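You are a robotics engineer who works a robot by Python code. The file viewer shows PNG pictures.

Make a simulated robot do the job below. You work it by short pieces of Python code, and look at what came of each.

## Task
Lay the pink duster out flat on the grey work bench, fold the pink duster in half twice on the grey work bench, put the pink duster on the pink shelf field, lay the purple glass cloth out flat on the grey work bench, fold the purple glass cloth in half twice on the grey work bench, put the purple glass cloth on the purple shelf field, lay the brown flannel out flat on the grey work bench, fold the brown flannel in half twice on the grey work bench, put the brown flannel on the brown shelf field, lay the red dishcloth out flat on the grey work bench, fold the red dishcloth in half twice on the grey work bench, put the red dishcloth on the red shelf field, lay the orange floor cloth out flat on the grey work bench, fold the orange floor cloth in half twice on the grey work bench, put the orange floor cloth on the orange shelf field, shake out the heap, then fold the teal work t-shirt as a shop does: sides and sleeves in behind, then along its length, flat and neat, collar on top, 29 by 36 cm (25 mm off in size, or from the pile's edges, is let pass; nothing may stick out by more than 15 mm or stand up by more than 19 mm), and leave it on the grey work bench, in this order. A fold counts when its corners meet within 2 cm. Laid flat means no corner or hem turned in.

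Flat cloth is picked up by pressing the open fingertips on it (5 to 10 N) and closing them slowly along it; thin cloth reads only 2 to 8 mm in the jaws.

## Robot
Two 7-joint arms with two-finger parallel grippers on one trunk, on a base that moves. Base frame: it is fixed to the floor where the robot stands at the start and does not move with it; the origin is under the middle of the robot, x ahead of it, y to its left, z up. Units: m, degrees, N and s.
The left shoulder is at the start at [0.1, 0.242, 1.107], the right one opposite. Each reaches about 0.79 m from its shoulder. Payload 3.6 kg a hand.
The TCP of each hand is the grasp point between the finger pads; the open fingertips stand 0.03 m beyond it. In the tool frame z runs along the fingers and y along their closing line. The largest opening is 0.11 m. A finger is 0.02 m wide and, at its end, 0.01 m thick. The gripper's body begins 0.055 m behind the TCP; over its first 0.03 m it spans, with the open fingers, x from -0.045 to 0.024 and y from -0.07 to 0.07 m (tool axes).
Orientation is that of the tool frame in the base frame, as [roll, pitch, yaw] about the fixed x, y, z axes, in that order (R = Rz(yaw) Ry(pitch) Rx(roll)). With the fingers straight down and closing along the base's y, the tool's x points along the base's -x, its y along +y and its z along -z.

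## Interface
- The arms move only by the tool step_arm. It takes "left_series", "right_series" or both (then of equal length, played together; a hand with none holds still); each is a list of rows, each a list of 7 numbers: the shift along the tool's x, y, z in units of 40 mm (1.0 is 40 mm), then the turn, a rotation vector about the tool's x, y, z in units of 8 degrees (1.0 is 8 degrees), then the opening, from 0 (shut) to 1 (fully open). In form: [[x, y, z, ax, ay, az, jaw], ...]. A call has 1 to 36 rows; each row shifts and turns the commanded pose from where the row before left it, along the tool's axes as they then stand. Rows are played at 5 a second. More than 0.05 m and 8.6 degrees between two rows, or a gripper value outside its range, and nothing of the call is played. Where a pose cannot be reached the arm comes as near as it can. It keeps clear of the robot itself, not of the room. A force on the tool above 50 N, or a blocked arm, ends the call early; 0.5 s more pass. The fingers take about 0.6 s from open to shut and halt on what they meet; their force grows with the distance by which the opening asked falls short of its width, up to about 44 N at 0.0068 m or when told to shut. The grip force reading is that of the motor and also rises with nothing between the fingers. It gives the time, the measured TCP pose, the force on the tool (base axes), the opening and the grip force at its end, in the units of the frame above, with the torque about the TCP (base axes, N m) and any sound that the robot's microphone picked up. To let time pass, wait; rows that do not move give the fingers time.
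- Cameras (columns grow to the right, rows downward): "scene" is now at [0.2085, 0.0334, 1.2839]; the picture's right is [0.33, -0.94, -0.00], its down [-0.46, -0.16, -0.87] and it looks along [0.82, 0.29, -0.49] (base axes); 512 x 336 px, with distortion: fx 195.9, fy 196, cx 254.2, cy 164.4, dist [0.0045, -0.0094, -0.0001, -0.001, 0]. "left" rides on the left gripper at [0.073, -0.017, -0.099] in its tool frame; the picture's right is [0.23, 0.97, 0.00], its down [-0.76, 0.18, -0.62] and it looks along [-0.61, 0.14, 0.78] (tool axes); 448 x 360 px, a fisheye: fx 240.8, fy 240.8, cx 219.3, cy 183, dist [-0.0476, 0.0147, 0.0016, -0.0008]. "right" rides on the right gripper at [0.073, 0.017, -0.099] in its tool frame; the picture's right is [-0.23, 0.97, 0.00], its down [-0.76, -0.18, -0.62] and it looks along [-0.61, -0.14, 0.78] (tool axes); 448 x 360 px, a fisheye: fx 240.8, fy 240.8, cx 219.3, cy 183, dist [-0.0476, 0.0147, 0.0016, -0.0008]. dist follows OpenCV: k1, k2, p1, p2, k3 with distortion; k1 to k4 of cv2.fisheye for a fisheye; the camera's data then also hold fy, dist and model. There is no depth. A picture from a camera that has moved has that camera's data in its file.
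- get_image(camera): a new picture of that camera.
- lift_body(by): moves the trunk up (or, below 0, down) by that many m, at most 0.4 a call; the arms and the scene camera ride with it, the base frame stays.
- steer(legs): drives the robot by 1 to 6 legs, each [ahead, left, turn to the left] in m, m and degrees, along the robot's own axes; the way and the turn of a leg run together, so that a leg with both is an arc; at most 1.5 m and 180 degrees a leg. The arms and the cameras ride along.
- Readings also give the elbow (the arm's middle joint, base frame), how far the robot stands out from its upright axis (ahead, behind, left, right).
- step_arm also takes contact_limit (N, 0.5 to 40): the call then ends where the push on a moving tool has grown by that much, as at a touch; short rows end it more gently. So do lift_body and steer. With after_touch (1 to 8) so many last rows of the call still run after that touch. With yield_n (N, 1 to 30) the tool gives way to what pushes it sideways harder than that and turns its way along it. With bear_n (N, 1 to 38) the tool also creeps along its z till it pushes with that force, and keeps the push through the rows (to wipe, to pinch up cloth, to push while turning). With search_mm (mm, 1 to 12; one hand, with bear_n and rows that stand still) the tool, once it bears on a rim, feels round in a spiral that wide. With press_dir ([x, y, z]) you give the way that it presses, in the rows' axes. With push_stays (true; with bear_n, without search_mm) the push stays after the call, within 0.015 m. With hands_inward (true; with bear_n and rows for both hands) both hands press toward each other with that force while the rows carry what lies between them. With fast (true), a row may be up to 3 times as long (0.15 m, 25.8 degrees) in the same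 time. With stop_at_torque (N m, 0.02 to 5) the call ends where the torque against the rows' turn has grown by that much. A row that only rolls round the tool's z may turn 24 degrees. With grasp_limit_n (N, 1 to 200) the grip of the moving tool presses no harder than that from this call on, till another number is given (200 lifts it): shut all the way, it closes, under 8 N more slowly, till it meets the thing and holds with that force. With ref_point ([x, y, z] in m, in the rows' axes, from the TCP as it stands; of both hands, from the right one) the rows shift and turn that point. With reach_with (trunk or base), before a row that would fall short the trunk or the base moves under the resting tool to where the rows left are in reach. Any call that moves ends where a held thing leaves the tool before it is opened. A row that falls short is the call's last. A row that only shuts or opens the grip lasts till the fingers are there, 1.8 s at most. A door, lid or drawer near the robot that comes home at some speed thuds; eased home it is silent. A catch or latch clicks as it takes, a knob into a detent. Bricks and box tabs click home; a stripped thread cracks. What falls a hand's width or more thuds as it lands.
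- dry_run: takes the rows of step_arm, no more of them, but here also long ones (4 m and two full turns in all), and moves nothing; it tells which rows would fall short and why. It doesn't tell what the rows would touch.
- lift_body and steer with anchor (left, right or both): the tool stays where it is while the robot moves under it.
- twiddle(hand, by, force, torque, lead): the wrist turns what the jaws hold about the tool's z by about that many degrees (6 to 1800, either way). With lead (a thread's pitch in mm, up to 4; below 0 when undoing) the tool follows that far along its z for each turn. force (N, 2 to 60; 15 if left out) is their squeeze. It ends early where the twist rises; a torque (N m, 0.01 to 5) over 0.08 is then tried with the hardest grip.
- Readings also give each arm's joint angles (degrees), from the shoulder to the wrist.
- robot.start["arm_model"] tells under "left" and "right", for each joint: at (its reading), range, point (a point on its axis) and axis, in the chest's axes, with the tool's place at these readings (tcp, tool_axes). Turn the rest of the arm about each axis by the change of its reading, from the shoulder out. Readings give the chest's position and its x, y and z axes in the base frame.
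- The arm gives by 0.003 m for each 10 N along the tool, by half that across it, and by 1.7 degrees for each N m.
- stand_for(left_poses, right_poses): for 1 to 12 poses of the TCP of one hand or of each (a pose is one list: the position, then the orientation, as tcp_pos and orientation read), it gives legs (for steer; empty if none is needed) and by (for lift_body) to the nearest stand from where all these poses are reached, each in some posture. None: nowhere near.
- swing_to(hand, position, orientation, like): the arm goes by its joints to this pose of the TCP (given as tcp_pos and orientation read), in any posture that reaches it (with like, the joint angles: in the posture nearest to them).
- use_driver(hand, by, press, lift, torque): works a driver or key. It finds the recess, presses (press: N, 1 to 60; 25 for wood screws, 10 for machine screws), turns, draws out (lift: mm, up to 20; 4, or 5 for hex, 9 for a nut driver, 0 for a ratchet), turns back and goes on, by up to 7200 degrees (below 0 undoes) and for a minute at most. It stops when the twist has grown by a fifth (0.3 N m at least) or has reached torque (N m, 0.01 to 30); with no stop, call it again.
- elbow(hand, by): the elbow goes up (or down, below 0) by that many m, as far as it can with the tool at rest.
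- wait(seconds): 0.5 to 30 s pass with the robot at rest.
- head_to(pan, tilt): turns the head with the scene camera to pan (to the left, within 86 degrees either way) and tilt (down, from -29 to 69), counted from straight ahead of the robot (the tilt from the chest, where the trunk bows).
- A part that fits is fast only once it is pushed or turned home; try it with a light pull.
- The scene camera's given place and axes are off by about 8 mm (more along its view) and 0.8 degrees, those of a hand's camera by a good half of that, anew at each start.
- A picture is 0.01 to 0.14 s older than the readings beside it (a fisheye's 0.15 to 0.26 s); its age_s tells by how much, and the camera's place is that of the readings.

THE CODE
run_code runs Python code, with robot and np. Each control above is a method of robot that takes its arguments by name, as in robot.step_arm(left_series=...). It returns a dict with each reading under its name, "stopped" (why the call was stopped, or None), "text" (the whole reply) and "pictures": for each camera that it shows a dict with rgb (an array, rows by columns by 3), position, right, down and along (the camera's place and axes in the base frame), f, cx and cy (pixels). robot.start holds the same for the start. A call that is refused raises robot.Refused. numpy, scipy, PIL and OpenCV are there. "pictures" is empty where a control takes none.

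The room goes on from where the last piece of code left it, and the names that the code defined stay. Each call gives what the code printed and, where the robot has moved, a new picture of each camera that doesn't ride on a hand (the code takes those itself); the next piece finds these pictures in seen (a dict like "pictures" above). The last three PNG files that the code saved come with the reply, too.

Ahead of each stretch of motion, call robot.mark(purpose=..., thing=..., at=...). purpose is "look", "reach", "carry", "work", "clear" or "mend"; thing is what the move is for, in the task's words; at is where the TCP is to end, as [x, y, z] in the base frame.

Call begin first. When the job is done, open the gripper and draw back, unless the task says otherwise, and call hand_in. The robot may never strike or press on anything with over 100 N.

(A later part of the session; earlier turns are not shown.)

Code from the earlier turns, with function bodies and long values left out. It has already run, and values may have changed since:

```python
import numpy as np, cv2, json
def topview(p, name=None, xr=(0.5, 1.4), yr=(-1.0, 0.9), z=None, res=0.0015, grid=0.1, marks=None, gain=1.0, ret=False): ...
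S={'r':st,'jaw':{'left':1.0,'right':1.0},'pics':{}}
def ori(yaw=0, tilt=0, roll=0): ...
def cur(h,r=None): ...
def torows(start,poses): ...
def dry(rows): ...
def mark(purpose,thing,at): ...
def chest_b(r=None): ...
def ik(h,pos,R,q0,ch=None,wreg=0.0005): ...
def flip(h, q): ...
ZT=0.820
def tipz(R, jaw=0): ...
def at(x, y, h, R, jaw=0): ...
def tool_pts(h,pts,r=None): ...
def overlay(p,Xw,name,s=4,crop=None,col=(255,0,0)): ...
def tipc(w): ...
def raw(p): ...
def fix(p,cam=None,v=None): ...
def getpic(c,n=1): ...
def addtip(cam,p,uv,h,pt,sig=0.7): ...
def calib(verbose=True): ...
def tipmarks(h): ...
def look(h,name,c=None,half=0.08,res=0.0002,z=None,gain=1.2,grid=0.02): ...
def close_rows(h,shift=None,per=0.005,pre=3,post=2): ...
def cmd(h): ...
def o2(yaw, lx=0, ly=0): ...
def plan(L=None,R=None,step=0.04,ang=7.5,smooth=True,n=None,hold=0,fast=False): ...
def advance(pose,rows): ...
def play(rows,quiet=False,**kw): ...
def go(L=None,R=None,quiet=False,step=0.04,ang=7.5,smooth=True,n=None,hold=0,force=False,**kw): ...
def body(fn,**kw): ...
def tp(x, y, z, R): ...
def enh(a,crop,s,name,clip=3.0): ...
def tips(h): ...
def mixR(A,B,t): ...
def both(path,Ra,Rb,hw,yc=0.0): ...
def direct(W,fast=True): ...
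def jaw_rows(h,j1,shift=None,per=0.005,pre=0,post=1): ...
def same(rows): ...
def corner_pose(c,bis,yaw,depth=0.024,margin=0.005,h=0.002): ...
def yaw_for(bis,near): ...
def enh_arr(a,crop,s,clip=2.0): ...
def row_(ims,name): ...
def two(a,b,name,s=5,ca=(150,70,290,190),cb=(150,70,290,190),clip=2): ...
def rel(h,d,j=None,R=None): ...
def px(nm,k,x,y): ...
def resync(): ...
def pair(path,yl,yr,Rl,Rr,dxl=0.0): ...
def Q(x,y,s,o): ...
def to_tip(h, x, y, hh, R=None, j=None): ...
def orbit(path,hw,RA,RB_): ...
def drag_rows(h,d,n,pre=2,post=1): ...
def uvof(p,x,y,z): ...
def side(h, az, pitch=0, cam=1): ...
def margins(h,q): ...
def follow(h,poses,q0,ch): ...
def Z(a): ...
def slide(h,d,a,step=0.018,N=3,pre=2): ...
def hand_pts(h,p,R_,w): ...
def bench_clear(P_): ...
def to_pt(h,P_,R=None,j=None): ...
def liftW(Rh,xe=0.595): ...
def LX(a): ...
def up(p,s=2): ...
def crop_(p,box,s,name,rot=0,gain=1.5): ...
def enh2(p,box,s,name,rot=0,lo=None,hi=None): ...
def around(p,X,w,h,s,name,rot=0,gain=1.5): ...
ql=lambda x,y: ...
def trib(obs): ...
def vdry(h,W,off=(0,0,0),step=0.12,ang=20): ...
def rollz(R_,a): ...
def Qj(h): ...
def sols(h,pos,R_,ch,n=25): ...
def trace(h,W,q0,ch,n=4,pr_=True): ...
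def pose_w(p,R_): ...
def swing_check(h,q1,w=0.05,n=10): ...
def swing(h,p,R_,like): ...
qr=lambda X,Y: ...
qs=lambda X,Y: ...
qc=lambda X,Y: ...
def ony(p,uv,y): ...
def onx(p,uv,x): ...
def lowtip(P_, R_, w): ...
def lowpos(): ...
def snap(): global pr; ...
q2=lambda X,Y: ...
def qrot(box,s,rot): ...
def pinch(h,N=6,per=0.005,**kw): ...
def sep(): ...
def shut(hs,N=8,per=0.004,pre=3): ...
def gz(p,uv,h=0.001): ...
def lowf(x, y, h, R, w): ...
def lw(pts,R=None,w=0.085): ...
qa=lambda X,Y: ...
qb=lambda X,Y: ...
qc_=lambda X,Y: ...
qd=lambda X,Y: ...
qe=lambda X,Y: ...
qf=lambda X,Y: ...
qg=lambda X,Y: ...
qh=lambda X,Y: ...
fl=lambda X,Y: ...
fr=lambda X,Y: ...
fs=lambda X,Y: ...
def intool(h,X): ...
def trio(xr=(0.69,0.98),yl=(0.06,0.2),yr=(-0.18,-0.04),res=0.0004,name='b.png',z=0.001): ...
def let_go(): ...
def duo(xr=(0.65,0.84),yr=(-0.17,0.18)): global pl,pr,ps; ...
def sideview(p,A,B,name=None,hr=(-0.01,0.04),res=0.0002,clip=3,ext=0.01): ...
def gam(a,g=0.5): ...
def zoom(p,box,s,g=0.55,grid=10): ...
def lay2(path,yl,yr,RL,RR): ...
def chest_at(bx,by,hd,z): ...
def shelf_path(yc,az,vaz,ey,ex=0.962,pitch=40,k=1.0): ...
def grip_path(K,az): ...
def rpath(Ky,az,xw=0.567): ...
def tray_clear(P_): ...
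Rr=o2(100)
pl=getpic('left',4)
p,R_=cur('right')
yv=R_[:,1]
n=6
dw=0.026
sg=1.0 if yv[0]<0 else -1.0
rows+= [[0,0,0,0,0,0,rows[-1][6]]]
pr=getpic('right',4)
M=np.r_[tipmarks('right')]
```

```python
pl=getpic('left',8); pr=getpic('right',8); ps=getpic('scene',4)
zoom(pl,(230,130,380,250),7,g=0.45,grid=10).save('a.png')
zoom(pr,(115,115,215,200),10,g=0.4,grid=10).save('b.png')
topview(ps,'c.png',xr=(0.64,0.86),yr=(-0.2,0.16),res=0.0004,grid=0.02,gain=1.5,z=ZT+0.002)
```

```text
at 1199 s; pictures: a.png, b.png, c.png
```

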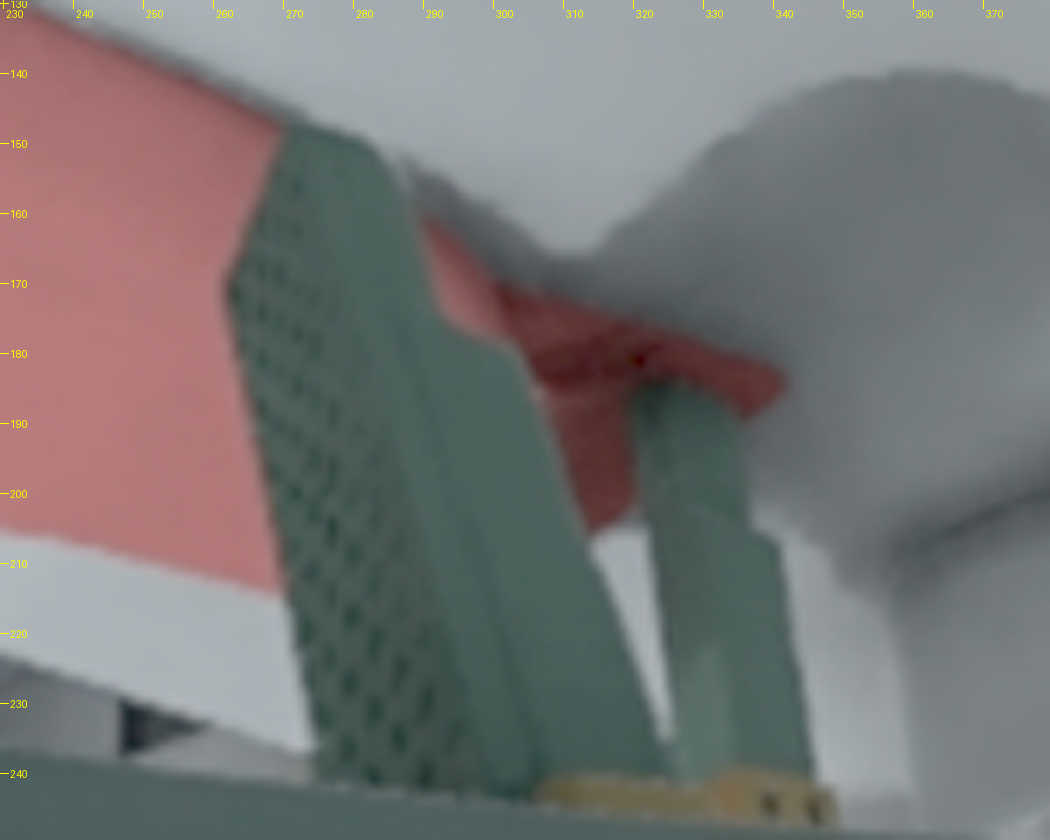

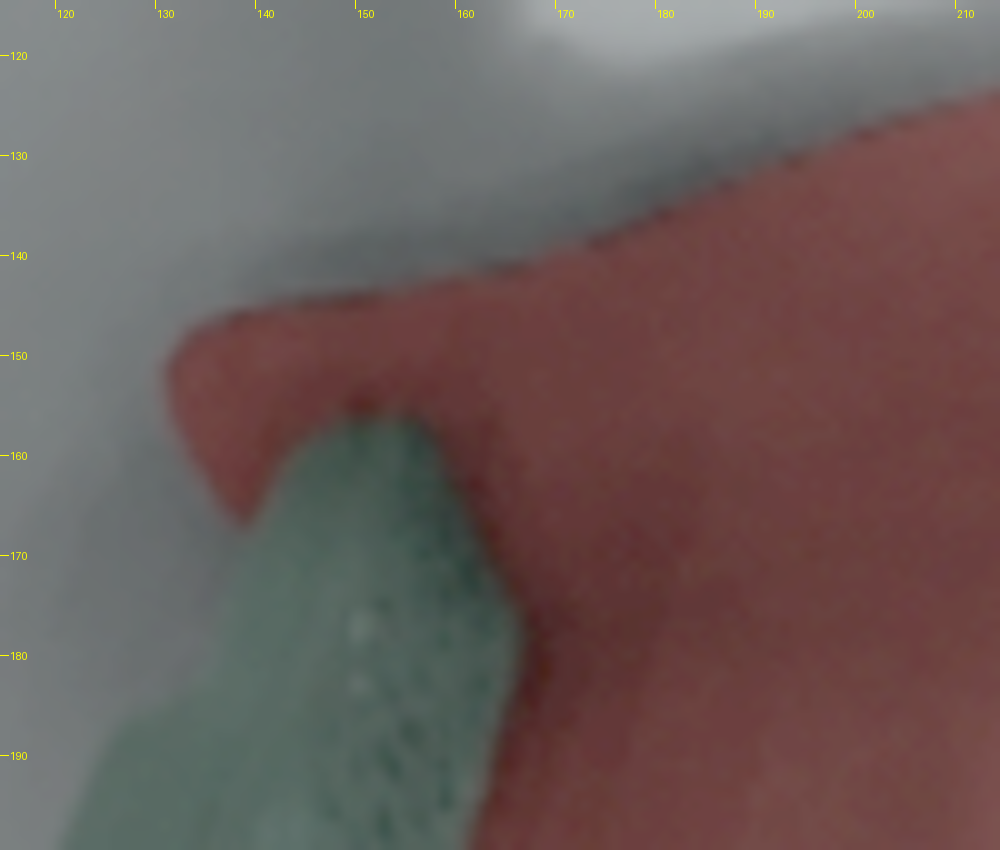

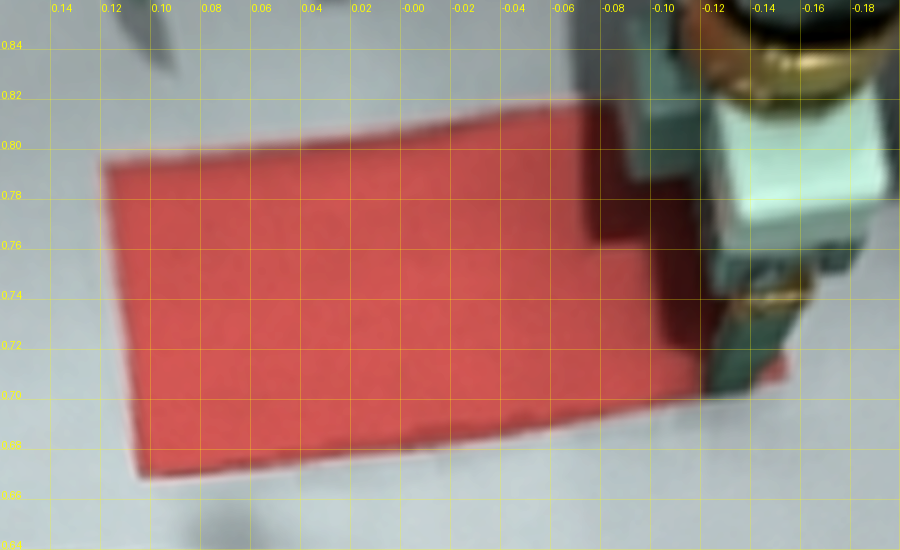

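```python
import linecache
ks=sorted([k for k in linecache.cache if k.startswith('code')],key=lambda k:int(k[4:]))
print(ks[-1])
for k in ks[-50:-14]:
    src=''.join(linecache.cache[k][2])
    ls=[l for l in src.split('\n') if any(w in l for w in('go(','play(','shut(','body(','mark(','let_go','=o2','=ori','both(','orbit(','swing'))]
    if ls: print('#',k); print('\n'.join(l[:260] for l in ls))
```

```text
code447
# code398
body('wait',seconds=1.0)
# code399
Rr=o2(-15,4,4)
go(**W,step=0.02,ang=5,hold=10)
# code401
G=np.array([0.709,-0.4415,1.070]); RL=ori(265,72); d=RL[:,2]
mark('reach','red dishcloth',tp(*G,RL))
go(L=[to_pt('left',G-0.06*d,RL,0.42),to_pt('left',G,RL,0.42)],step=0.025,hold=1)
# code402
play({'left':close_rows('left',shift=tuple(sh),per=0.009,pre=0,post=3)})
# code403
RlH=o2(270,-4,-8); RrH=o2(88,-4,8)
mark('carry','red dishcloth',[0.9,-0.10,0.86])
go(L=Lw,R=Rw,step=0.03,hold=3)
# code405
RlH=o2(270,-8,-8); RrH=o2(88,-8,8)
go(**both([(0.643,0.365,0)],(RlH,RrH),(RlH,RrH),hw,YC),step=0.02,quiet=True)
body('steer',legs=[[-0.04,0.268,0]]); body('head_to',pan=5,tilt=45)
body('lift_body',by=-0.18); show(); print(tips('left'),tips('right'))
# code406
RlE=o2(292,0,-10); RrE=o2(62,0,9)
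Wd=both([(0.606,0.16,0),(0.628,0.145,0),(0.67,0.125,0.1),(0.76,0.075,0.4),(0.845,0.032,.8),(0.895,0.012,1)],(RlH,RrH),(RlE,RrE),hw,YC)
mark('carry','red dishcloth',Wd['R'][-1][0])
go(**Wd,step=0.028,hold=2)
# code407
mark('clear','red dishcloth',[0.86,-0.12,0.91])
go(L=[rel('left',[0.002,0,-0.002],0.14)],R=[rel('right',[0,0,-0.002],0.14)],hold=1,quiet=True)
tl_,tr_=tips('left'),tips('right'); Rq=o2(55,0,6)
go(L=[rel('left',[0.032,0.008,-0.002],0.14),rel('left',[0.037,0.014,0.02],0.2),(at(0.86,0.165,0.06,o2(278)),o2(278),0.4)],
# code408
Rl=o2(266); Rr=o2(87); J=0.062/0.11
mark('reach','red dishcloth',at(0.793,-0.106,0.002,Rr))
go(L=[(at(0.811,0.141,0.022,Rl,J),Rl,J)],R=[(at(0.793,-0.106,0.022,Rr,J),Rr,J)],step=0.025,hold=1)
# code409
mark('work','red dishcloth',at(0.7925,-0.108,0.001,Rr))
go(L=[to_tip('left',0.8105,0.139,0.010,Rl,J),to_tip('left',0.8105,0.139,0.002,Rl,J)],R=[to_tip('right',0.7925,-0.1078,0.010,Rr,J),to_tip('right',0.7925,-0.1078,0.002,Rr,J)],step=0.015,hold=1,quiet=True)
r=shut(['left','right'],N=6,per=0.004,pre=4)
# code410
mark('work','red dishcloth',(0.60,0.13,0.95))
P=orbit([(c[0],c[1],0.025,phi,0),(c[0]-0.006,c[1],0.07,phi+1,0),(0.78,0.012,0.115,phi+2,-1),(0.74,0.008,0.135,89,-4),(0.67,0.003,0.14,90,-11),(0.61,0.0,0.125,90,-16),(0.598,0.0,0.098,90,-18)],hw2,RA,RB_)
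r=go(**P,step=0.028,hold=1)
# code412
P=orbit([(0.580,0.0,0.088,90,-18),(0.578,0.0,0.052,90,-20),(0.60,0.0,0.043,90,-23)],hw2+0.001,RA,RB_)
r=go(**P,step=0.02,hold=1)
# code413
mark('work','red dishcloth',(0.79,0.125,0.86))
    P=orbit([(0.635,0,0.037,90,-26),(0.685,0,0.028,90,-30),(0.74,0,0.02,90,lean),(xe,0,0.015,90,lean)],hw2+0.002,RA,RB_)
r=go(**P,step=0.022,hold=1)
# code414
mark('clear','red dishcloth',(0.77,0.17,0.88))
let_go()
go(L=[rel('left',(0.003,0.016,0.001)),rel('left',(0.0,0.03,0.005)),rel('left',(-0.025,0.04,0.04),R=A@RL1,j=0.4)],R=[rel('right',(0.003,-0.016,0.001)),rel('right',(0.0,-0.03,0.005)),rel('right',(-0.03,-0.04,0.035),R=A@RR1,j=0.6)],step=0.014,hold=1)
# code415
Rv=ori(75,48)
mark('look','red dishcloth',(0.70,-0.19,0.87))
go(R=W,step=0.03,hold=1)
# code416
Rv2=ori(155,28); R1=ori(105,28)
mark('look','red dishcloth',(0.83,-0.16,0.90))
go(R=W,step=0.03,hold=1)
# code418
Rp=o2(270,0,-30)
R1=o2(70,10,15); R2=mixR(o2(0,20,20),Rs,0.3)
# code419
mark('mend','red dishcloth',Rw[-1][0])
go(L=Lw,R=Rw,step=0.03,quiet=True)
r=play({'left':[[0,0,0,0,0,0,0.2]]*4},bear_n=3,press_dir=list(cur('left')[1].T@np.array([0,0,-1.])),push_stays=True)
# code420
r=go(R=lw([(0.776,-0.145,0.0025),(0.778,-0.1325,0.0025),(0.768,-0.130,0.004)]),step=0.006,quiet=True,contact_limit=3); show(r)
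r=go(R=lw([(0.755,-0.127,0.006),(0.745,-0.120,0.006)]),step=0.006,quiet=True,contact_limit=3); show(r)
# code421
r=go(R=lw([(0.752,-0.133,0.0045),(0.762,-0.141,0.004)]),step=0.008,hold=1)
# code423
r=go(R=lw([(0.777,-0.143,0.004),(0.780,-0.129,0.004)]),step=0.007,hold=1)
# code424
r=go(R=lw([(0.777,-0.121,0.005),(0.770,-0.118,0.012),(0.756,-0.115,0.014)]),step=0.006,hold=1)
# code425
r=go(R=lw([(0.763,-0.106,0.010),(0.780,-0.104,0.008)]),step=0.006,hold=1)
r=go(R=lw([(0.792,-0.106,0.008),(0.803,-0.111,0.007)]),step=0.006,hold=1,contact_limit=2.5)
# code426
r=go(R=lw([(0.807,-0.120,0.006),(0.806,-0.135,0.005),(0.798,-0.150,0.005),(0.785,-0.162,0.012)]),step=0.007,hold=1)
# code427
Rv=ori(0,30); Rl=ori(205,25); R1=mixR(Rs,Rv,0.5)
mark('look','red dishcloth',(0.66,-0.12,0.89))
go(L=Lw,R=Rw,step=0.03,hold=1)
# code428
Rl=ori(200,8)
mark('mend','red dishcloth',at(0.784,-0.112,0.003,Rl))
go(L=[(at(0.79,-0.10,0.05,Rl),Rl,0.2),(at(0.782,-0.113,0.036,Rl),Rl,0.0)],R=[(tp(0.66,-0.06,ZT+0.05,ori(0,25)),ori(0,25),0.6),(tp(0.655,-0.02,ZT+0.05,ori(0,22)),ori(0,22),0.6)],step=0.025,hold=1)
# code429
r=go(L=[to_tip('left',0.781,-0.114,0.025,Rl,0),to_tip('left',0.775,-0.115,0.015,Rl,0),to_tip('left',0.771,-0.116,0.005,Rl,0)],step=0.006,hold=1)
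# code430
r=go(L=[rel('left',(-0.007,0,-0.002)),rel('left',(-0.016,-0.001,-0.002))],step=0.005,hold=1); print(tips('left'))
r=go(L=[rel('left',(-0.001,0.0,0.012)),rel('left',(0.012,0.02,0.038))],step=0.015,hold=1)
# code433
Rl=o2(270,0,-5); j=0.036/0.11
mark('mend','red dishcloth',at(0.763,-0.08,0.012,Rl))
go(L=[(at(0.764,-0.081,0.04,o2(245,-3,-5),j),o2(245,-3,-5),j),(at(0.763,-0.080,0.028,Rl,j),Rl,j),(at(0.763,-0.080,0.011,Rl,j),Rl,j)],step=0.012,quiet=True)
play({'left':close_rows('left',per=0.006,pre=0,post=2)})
at 1199 s; pictures: none, as the robot has not moved
```

```python
Rr=o2(104); j=0.036/0.11
T=np.array([0.708,-0.156]); dh=np.array([np.cos(np.radians(14)),np.sin(np.radians(14))]); nh=np.array([-dh[1],dh[0]])
m=T+0.022*dh+0.001*nh
mark('mend','red dishcloth',at(*m,0.001,Rr,j))
r=go(R=[to_tip('right',0.755,-0.1235,0.016,o2(100),0.78),to_tip('right',0.74,-0.14,0.022,o2(102),0.5),to_tip('right',*m,0.016,Rr,j)],step=0.02,hold=1)
pr=getpic('right',5)
zoom(pr,(90,80,370,260),4.2,g=0.5,grid=10).save('a.png')
M=np.r_[tipmarks('right')]; print(M.round(4))
topview(pr,'c.png',xr=(0.66,0.84),yr=(-0.19,-0.03),res=0.0002,grid=0.02,gain=1.9,z=ZT+0.002,marks=M)
```

```text
t 1200.0 stopped: None
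  left [0.8425 0.0593 0.9107] [-159.8   18.1    0. ] F [ 0.3 -0.3 -0.3] w 0.0601 g 0.1 q [87, 14, -91, 57, -116, 109, 28]
  right [ 0.7277 -0.1509  0.8632] [ 1.042e+02 -1.000e-01  2.000e-01] F [-0.5 -0.3 -0.1] w 0.0365 g 0.1 q [88, 31, -105, 106, 102, -88, -1]
  base [ 0.296 -0.031] -0.6 chest [ 0.348 -0.031  1.2  ] bow 7.8 trunk [-0.313, 0.45]
[[ 0.7124 -0.1652  0.8333]
 [ 0.7027 -0.1676  0.8333]
 [ 0.7075 -0.1458  0.8332]
 [ 0.6978 -0.1482  0.8333]
 [ 0.7478 -0.1562  0.8332]
 [ 0.7575 -0.1538  0.8331]
 [ 0.7429 -0.1368  0.8331]
 [ 0.7526 -0.1344  0.8331]]
at 1200 s; pictures: scene, a.png, c.png
```

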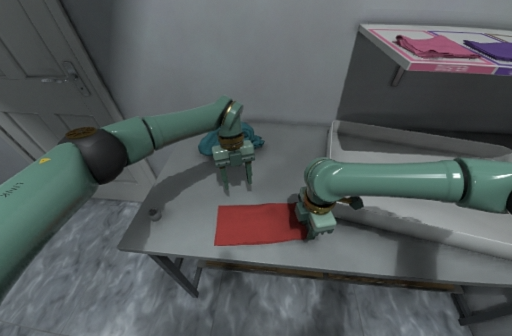

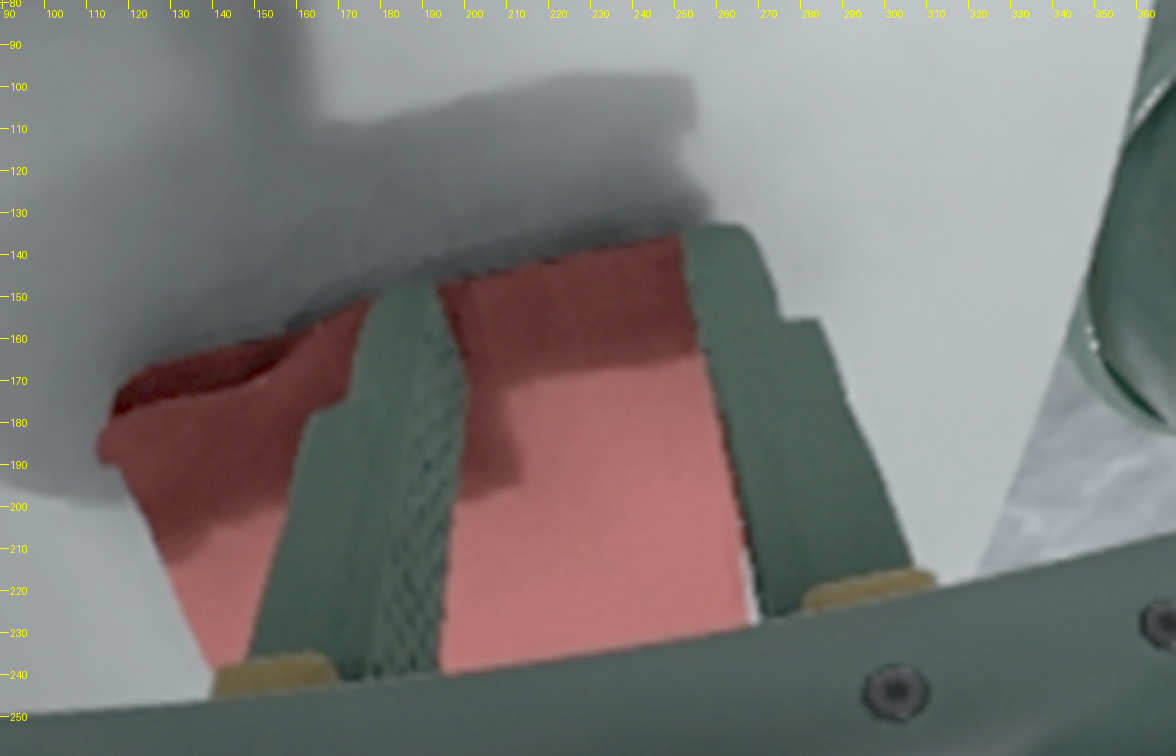

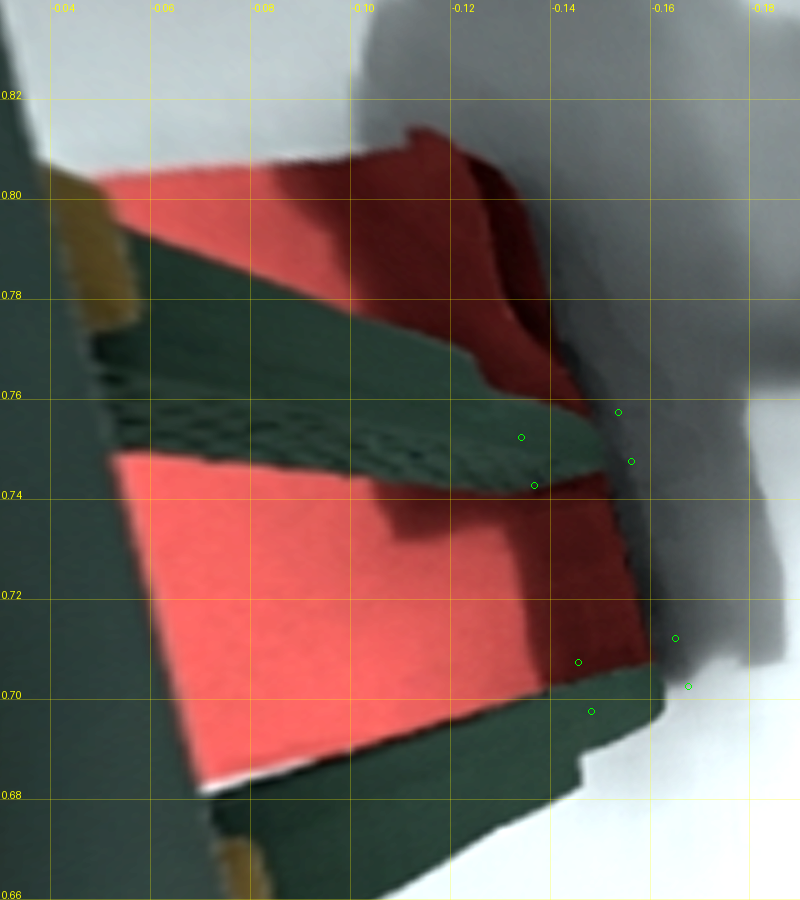

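```python
m=np.array([0.7290,-0.1535])
go(R=[to_tip('right',*m,0.002,Rr,j)],step=0.008,hold=1,quiet=True)
r=shut(['right'],N=5,per=0.004,pre=3)
pr=getpic('right',5); pl=getpic('left',4)
zoom(pr,(110,90,330,250),5,g=0.5,grid=10).save('a.png')
zoom(pl,(230,130,400,260),6,g=0.45,grid=10).save('b.png')
M=np.r_[tipmarks('right')]
topview(pr,'c.png',xr=(0.66,0.84),yr=(-0.19,-0.03),res=0.0002,grid=0.02,gain=1.9,z=ZT+0.002,marks=M)
```

```text
t 1204.2 stopped: None
  left [0.8424 0.0593 0.9107] [-159.8   18.1    0. ] F [ 0.  -0.9  0.4] w 0.0601 g 0.1 q [87, 14, -91, 57, -116, 109, 28]
  right [ 0.7297 -0.1537  0.8526] [1.038e+02 1.000e-01 1.000e-01] F [ 0.6 -0.7  3.1] w 0.0021 g 27.7 q [87, 31, -105, 105, 100, -86, -2]
  base [ 0.296 -0.031] -0.6 chest [ 0.348 -0.031  1.2  ] bow 7.8 trunk [-0.313, 0.45]
at 1204 s; pictures: scene, a.png, b.png, c.png
```

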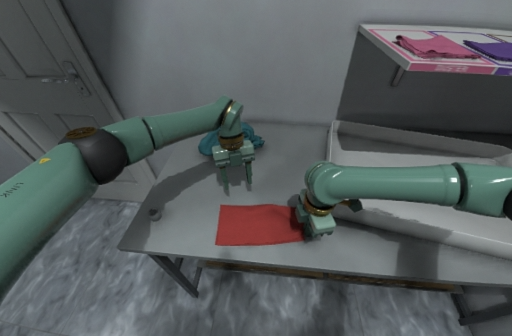

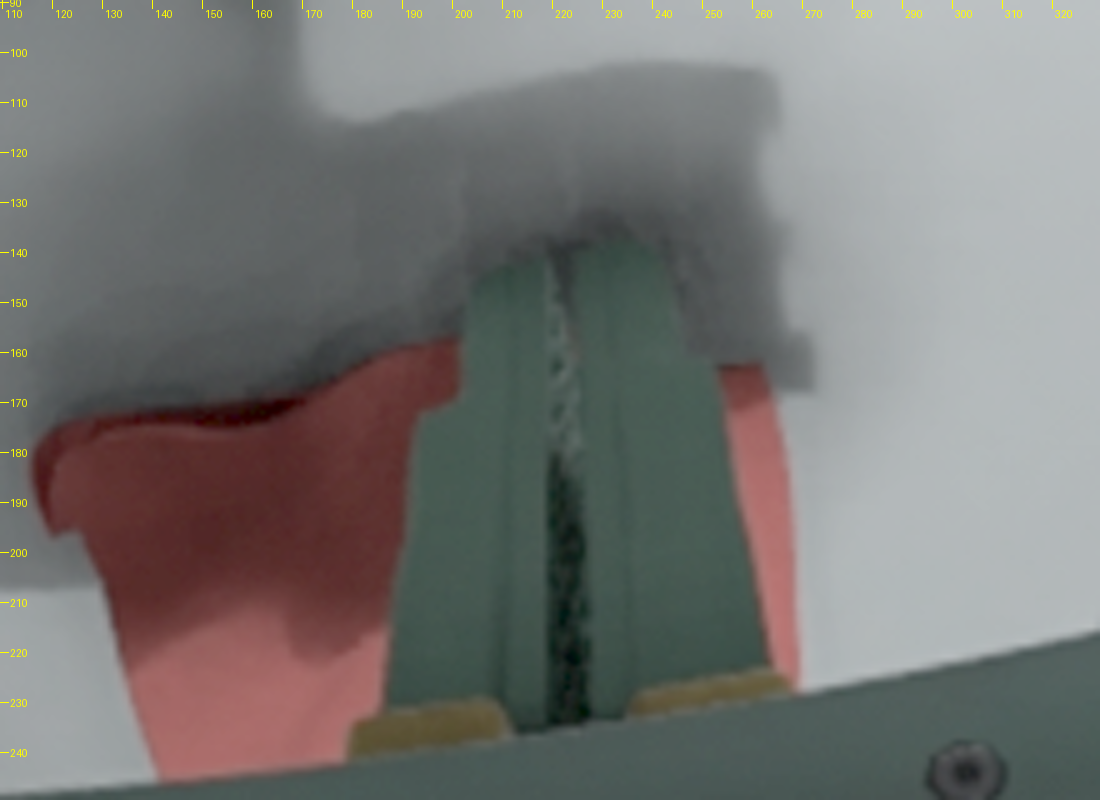

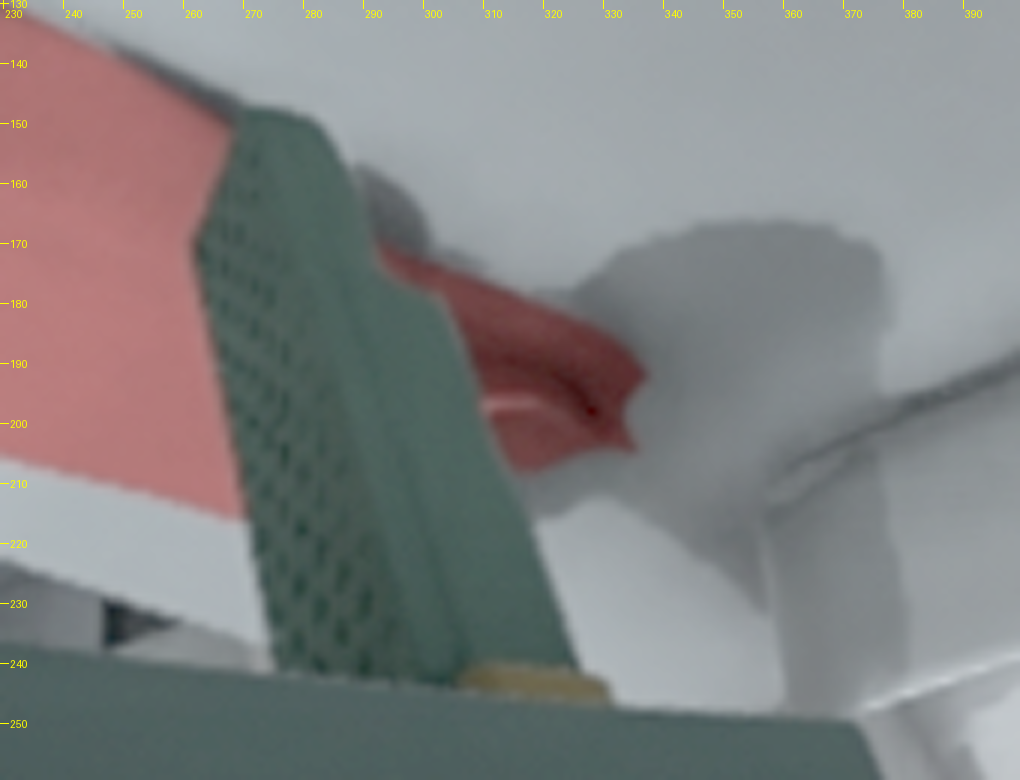

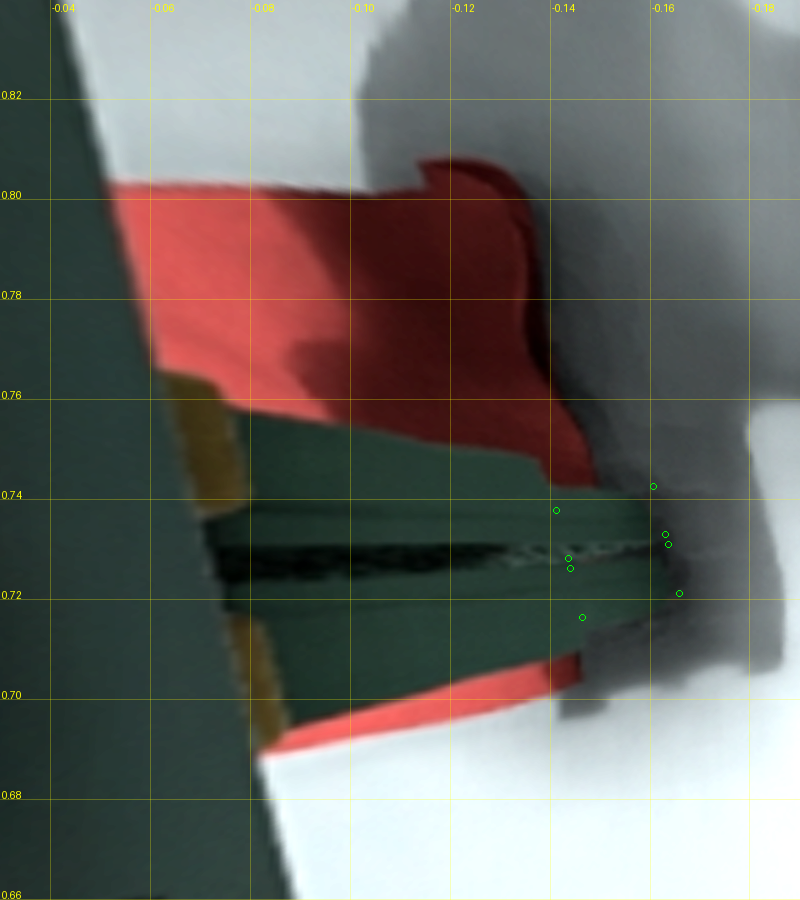

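```python
Rl=o2(276); jl=0.072/0.11
mark('mend','red dishcloth',at(0.733,0.093,0.003,Rl,jl))
r=go(L=[(at(0.79,0.085,0.045,ori(240,8),jl),ori(240,8),jl),(at(0.735,0.094,0.018,Rl,jl),Rl,jl)],step=0.03,hold=1)
pl=getpic('left',4); ps=getpic('scene',2)
M=np.r_[tipmarks('left'),tipmarks('right')]
topview(pl,'a.png',xr=(0.64,0.84),yr=(-0.05,0.15),res=0.00025,grid=0.02,gain=1.7,z=ZT+0.002,marks=M)
zoom(pl,(0,0,448,360),2.2,grid=50).save('b.png')
```

```text
t 1207.0 stopped: None
  left [0.7333 0.0952 0.8664] [-83.6   0.2   0.2] F [ 0.2  0.7 -0.3] w 0.0711 g 0.0 q [71, 34, -83, 106, -147, 106, 134]
  right [ 0.73   -0.1539  0.8526] [1.038e+02 1.000e-01 1.000e-01] F [-0.4  0.6  3.3] w 0.0021 g 27.7 q [87, 31, -105, 105, 100, -86, -2]
  base [ 0.296 -0.031] -0.6 chest [ 0.348 -0.031  1.2  ] bow 7.8 trunk [-0.313, 0.45]
at 1207 s; pictures: scene, a.png, b.png
```

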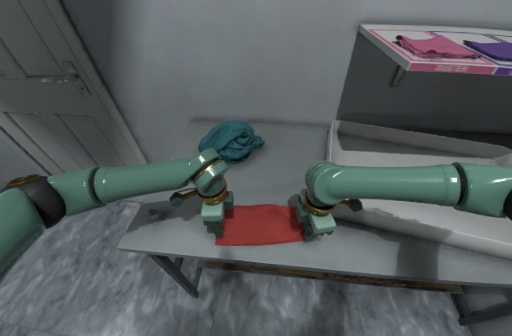

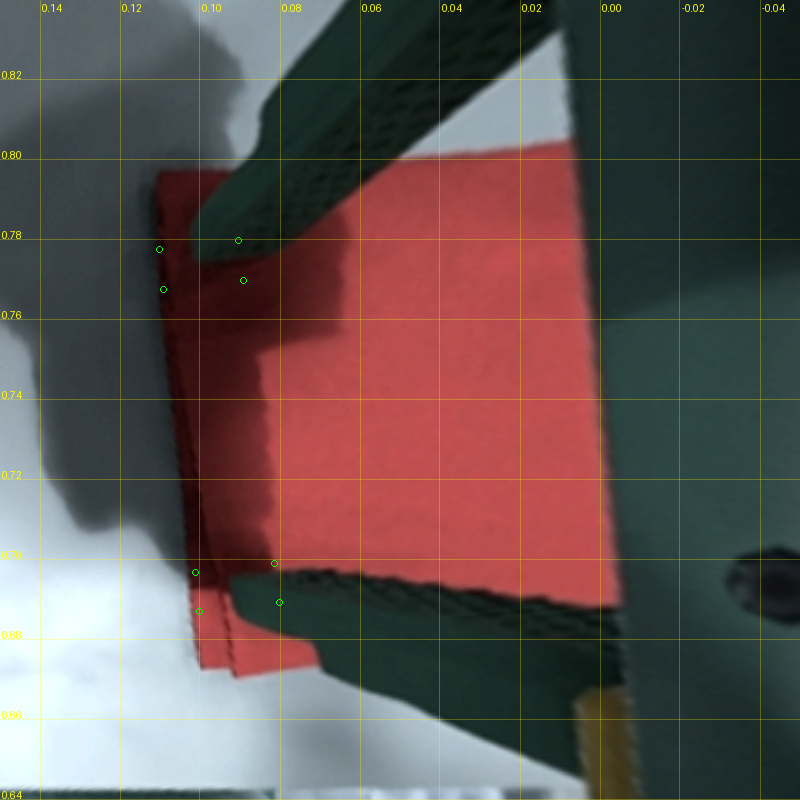

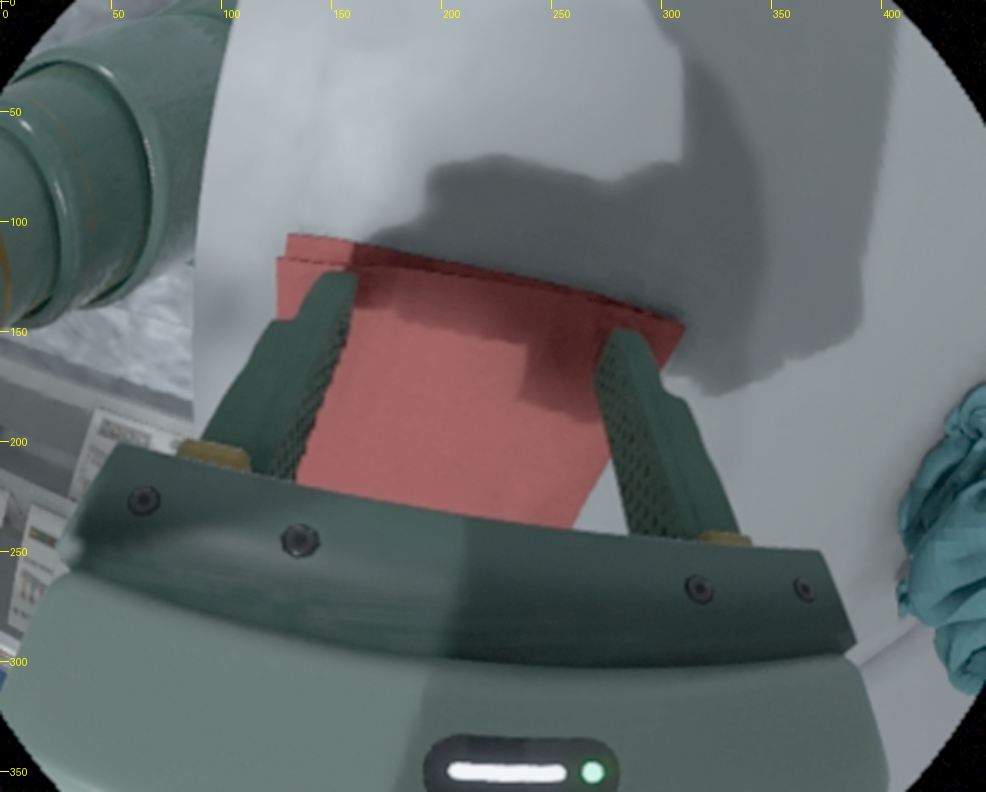

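```python
Rl=o2(272,0.9,0)
go(L=[to_tip('left',0.7335,0.1055,0.010,Rl,jl),to_tip('left',0.7335,0.1058,0.003,Rl,jl)],step=0.01,quiet=True)
r=play({'left':[[0,0,0,0,0,0,jl]]*4},bear_n=4,push_stays=True)
S['cmd'].pop('right',None)
mark('mend','red dishcloth',(0.775,-0.09,ZT+0.155))
r=go(R=[(tp(0.729,-0.150,ZT+0.03,Rr),Rr,0),(tp(0.742,-0.132,ZT+0.075,Rr),Rr,0),(tp(0.762,-0.112,ZT+0.105,Rr),Rr,0)],step=0.02,hold=2)
pr=getpic('right',5); ps=getpic('scene',4); pl=getpic('left',3)
zoom(pr,(60,20,400,260),3.3,g=0.5,grid=20).save('a.png')
zoom(ps,(195,150,345,260),7,g=0.6,grid=10).save('b.png')
zoom(pl,(100,80,340,260),4,grid=20).save('c.png')
```

```text
t 1208.8 stopped: None
  left [0.734  0.1054 0.8529] [-87.9   0.2   0.7] F [-0.4  0.2  3.9] w 0.0711 g 0.1 q [70, 36, -84, 106, -148, 104, 130]
  right [ 0.7299 -0.154   0.8526] [1.038e+02 1.000e-01 1.000e-01] F [0.  0.6 4.6] w 0.0021 g 28.2 q [87, 31, -105, 105, 100, -86, -2]
  base [ 0.296 -0.031] -0.6 chest [ 0.347 -0.031  1.2  ] bow 7.8 trunk [-0.313, 0.45]
t 1210.8 stopped: None
  left [0.734  0.1054 0.8529] [-87.9   0.2   0.7] F [0.1 0.9 3.7] w 0.0712 g 0.8 q [70, 36, -84, 106, -148, 104, 130]
  right [ 0.7616 -0.1113  0.9538] [104.3   0.2   0. ] F [-0.1  0.8  0. ] w 0.0021 g 27.5 q [99, 24, -101, 100, 118, -95, -1]
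  base [ 0.296 -0.031] -0.6 chest [ 0.347 -0.031  1.2  ] bow 7.8 trunk [-0.313, 0.45]
at 1211 s; pictures: scene, a.png, b.png, c.png
```

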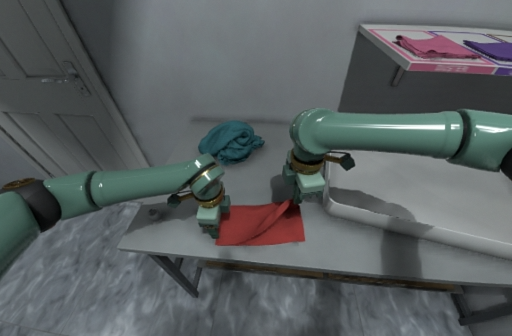

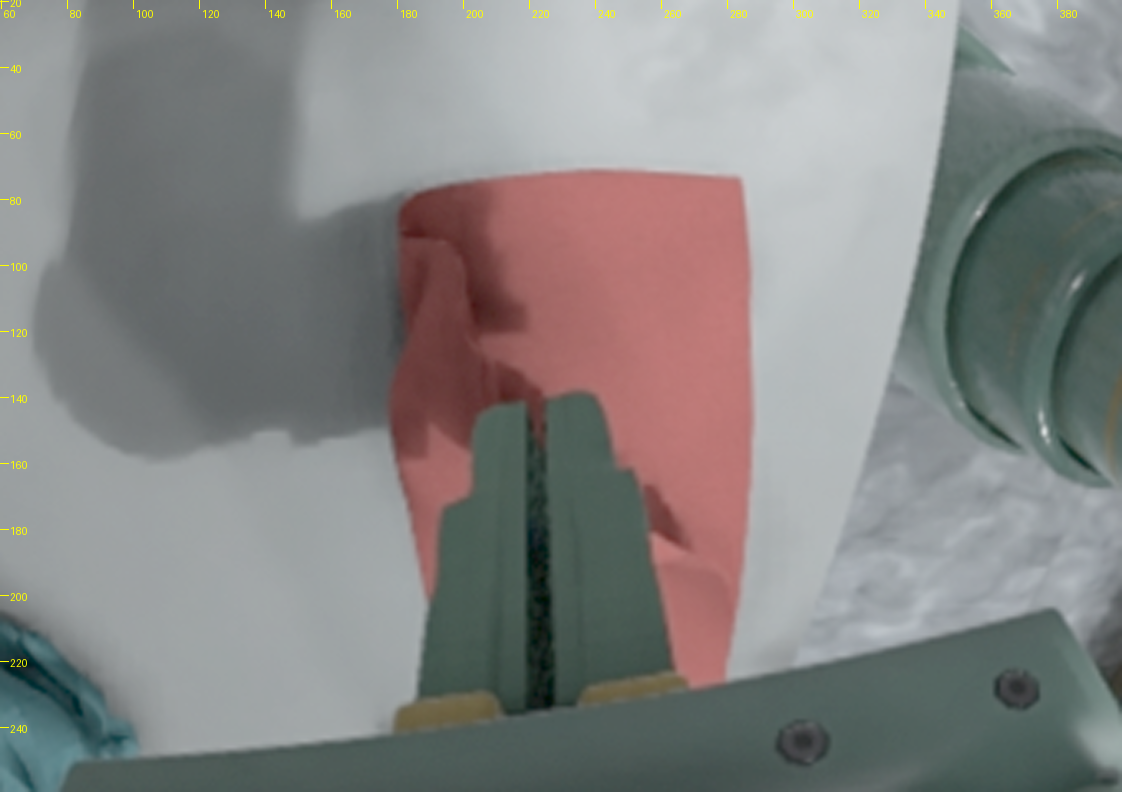

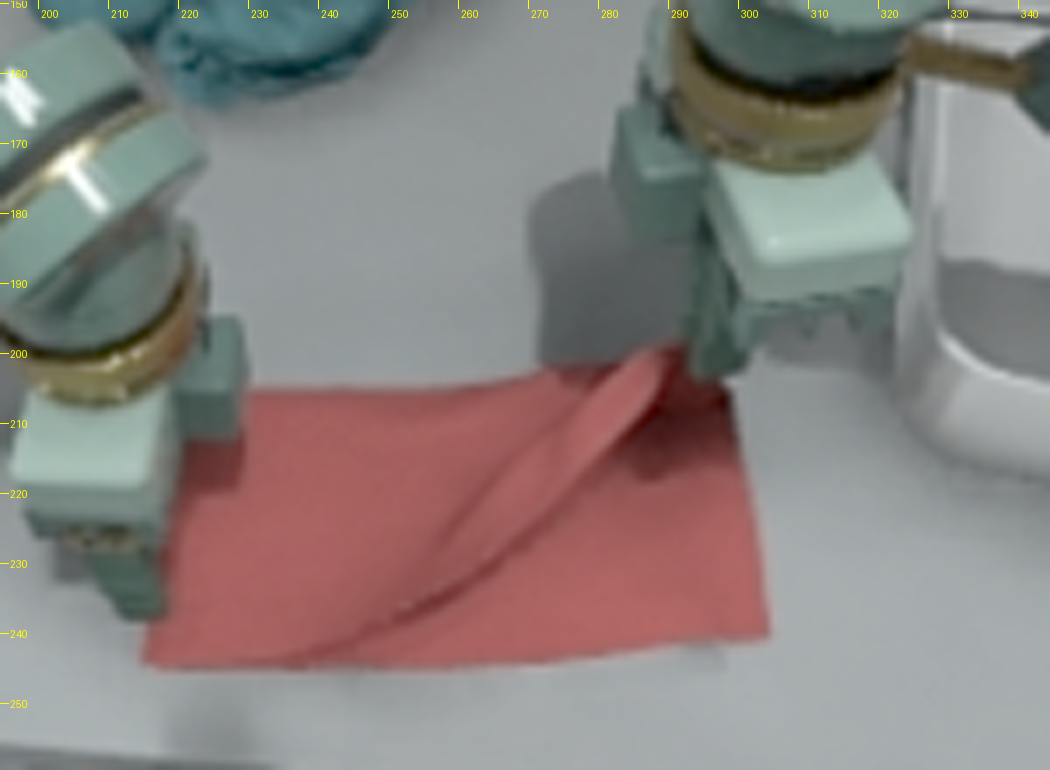

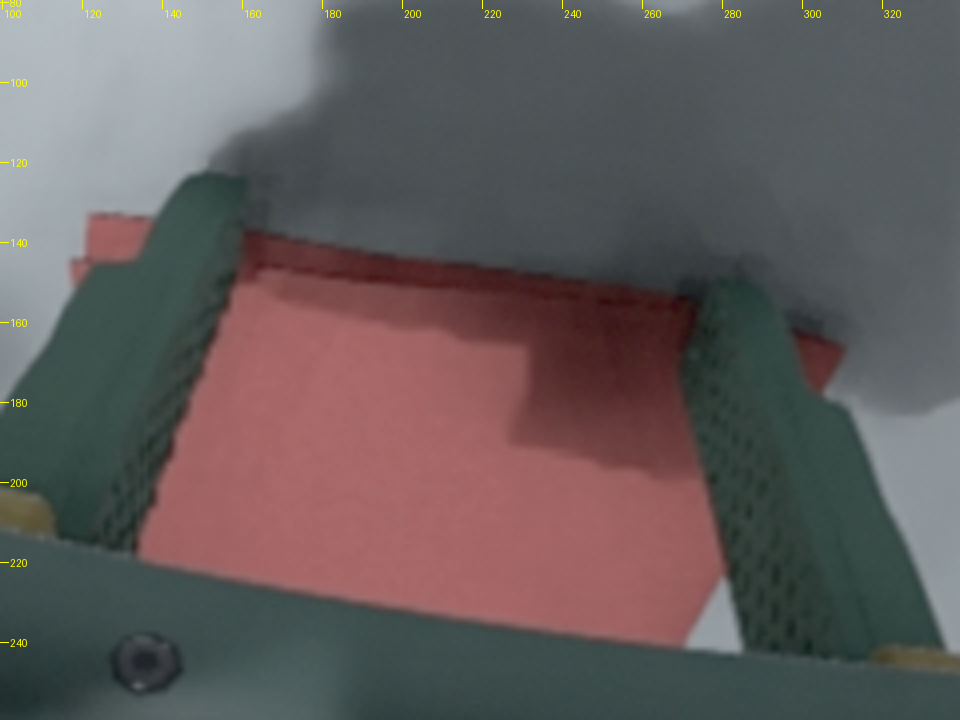

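```python
r=go(R=[(tp(0.782,-0.095,ZT+0.125,Rr),Rr,0),(tp(0.795,-0.078,ZT+0.142,Rr),Rr,0)],step=0.015,hold=2)
pr=getpic('right',5); ps=getpic('scene',4); pl=getpic('left',3)
zoom(pr,(130,20,330,240),4.5,g=0.5,grid=20).save('a.png')
zoom(ps,(195,150,345,260),7,g=0.6,grid=10).save('b.png')
zoom(pl,(100,80,340,260),4,grid=20).save('c.png')
```

```text
t 1212.2 stopped: None
  left [0.7341 0.1052 0.8529] [-87.9   0.2   0.7] F [-0.4  0.5  2.8] w 0.0712 g 0.2 q [70, 36, -84, 106, -148, 104, 130]
  right [ 0.7953 -0.0763  0.9922] [104.3   0.2   0. ] F [ 0.1 -0.1 -0.9] w 0.0021 g 27.2 q [102, 17, -99, 88, 125, -100, -3]
  base [ 0.296 -0.031] -0.6 chest [ 0.347 -0.031  1.2  ] bow 7.8 trunk [-0.313, 0.45]
at 1213 s; pictures: scene, a.png, b.png, c.png
```

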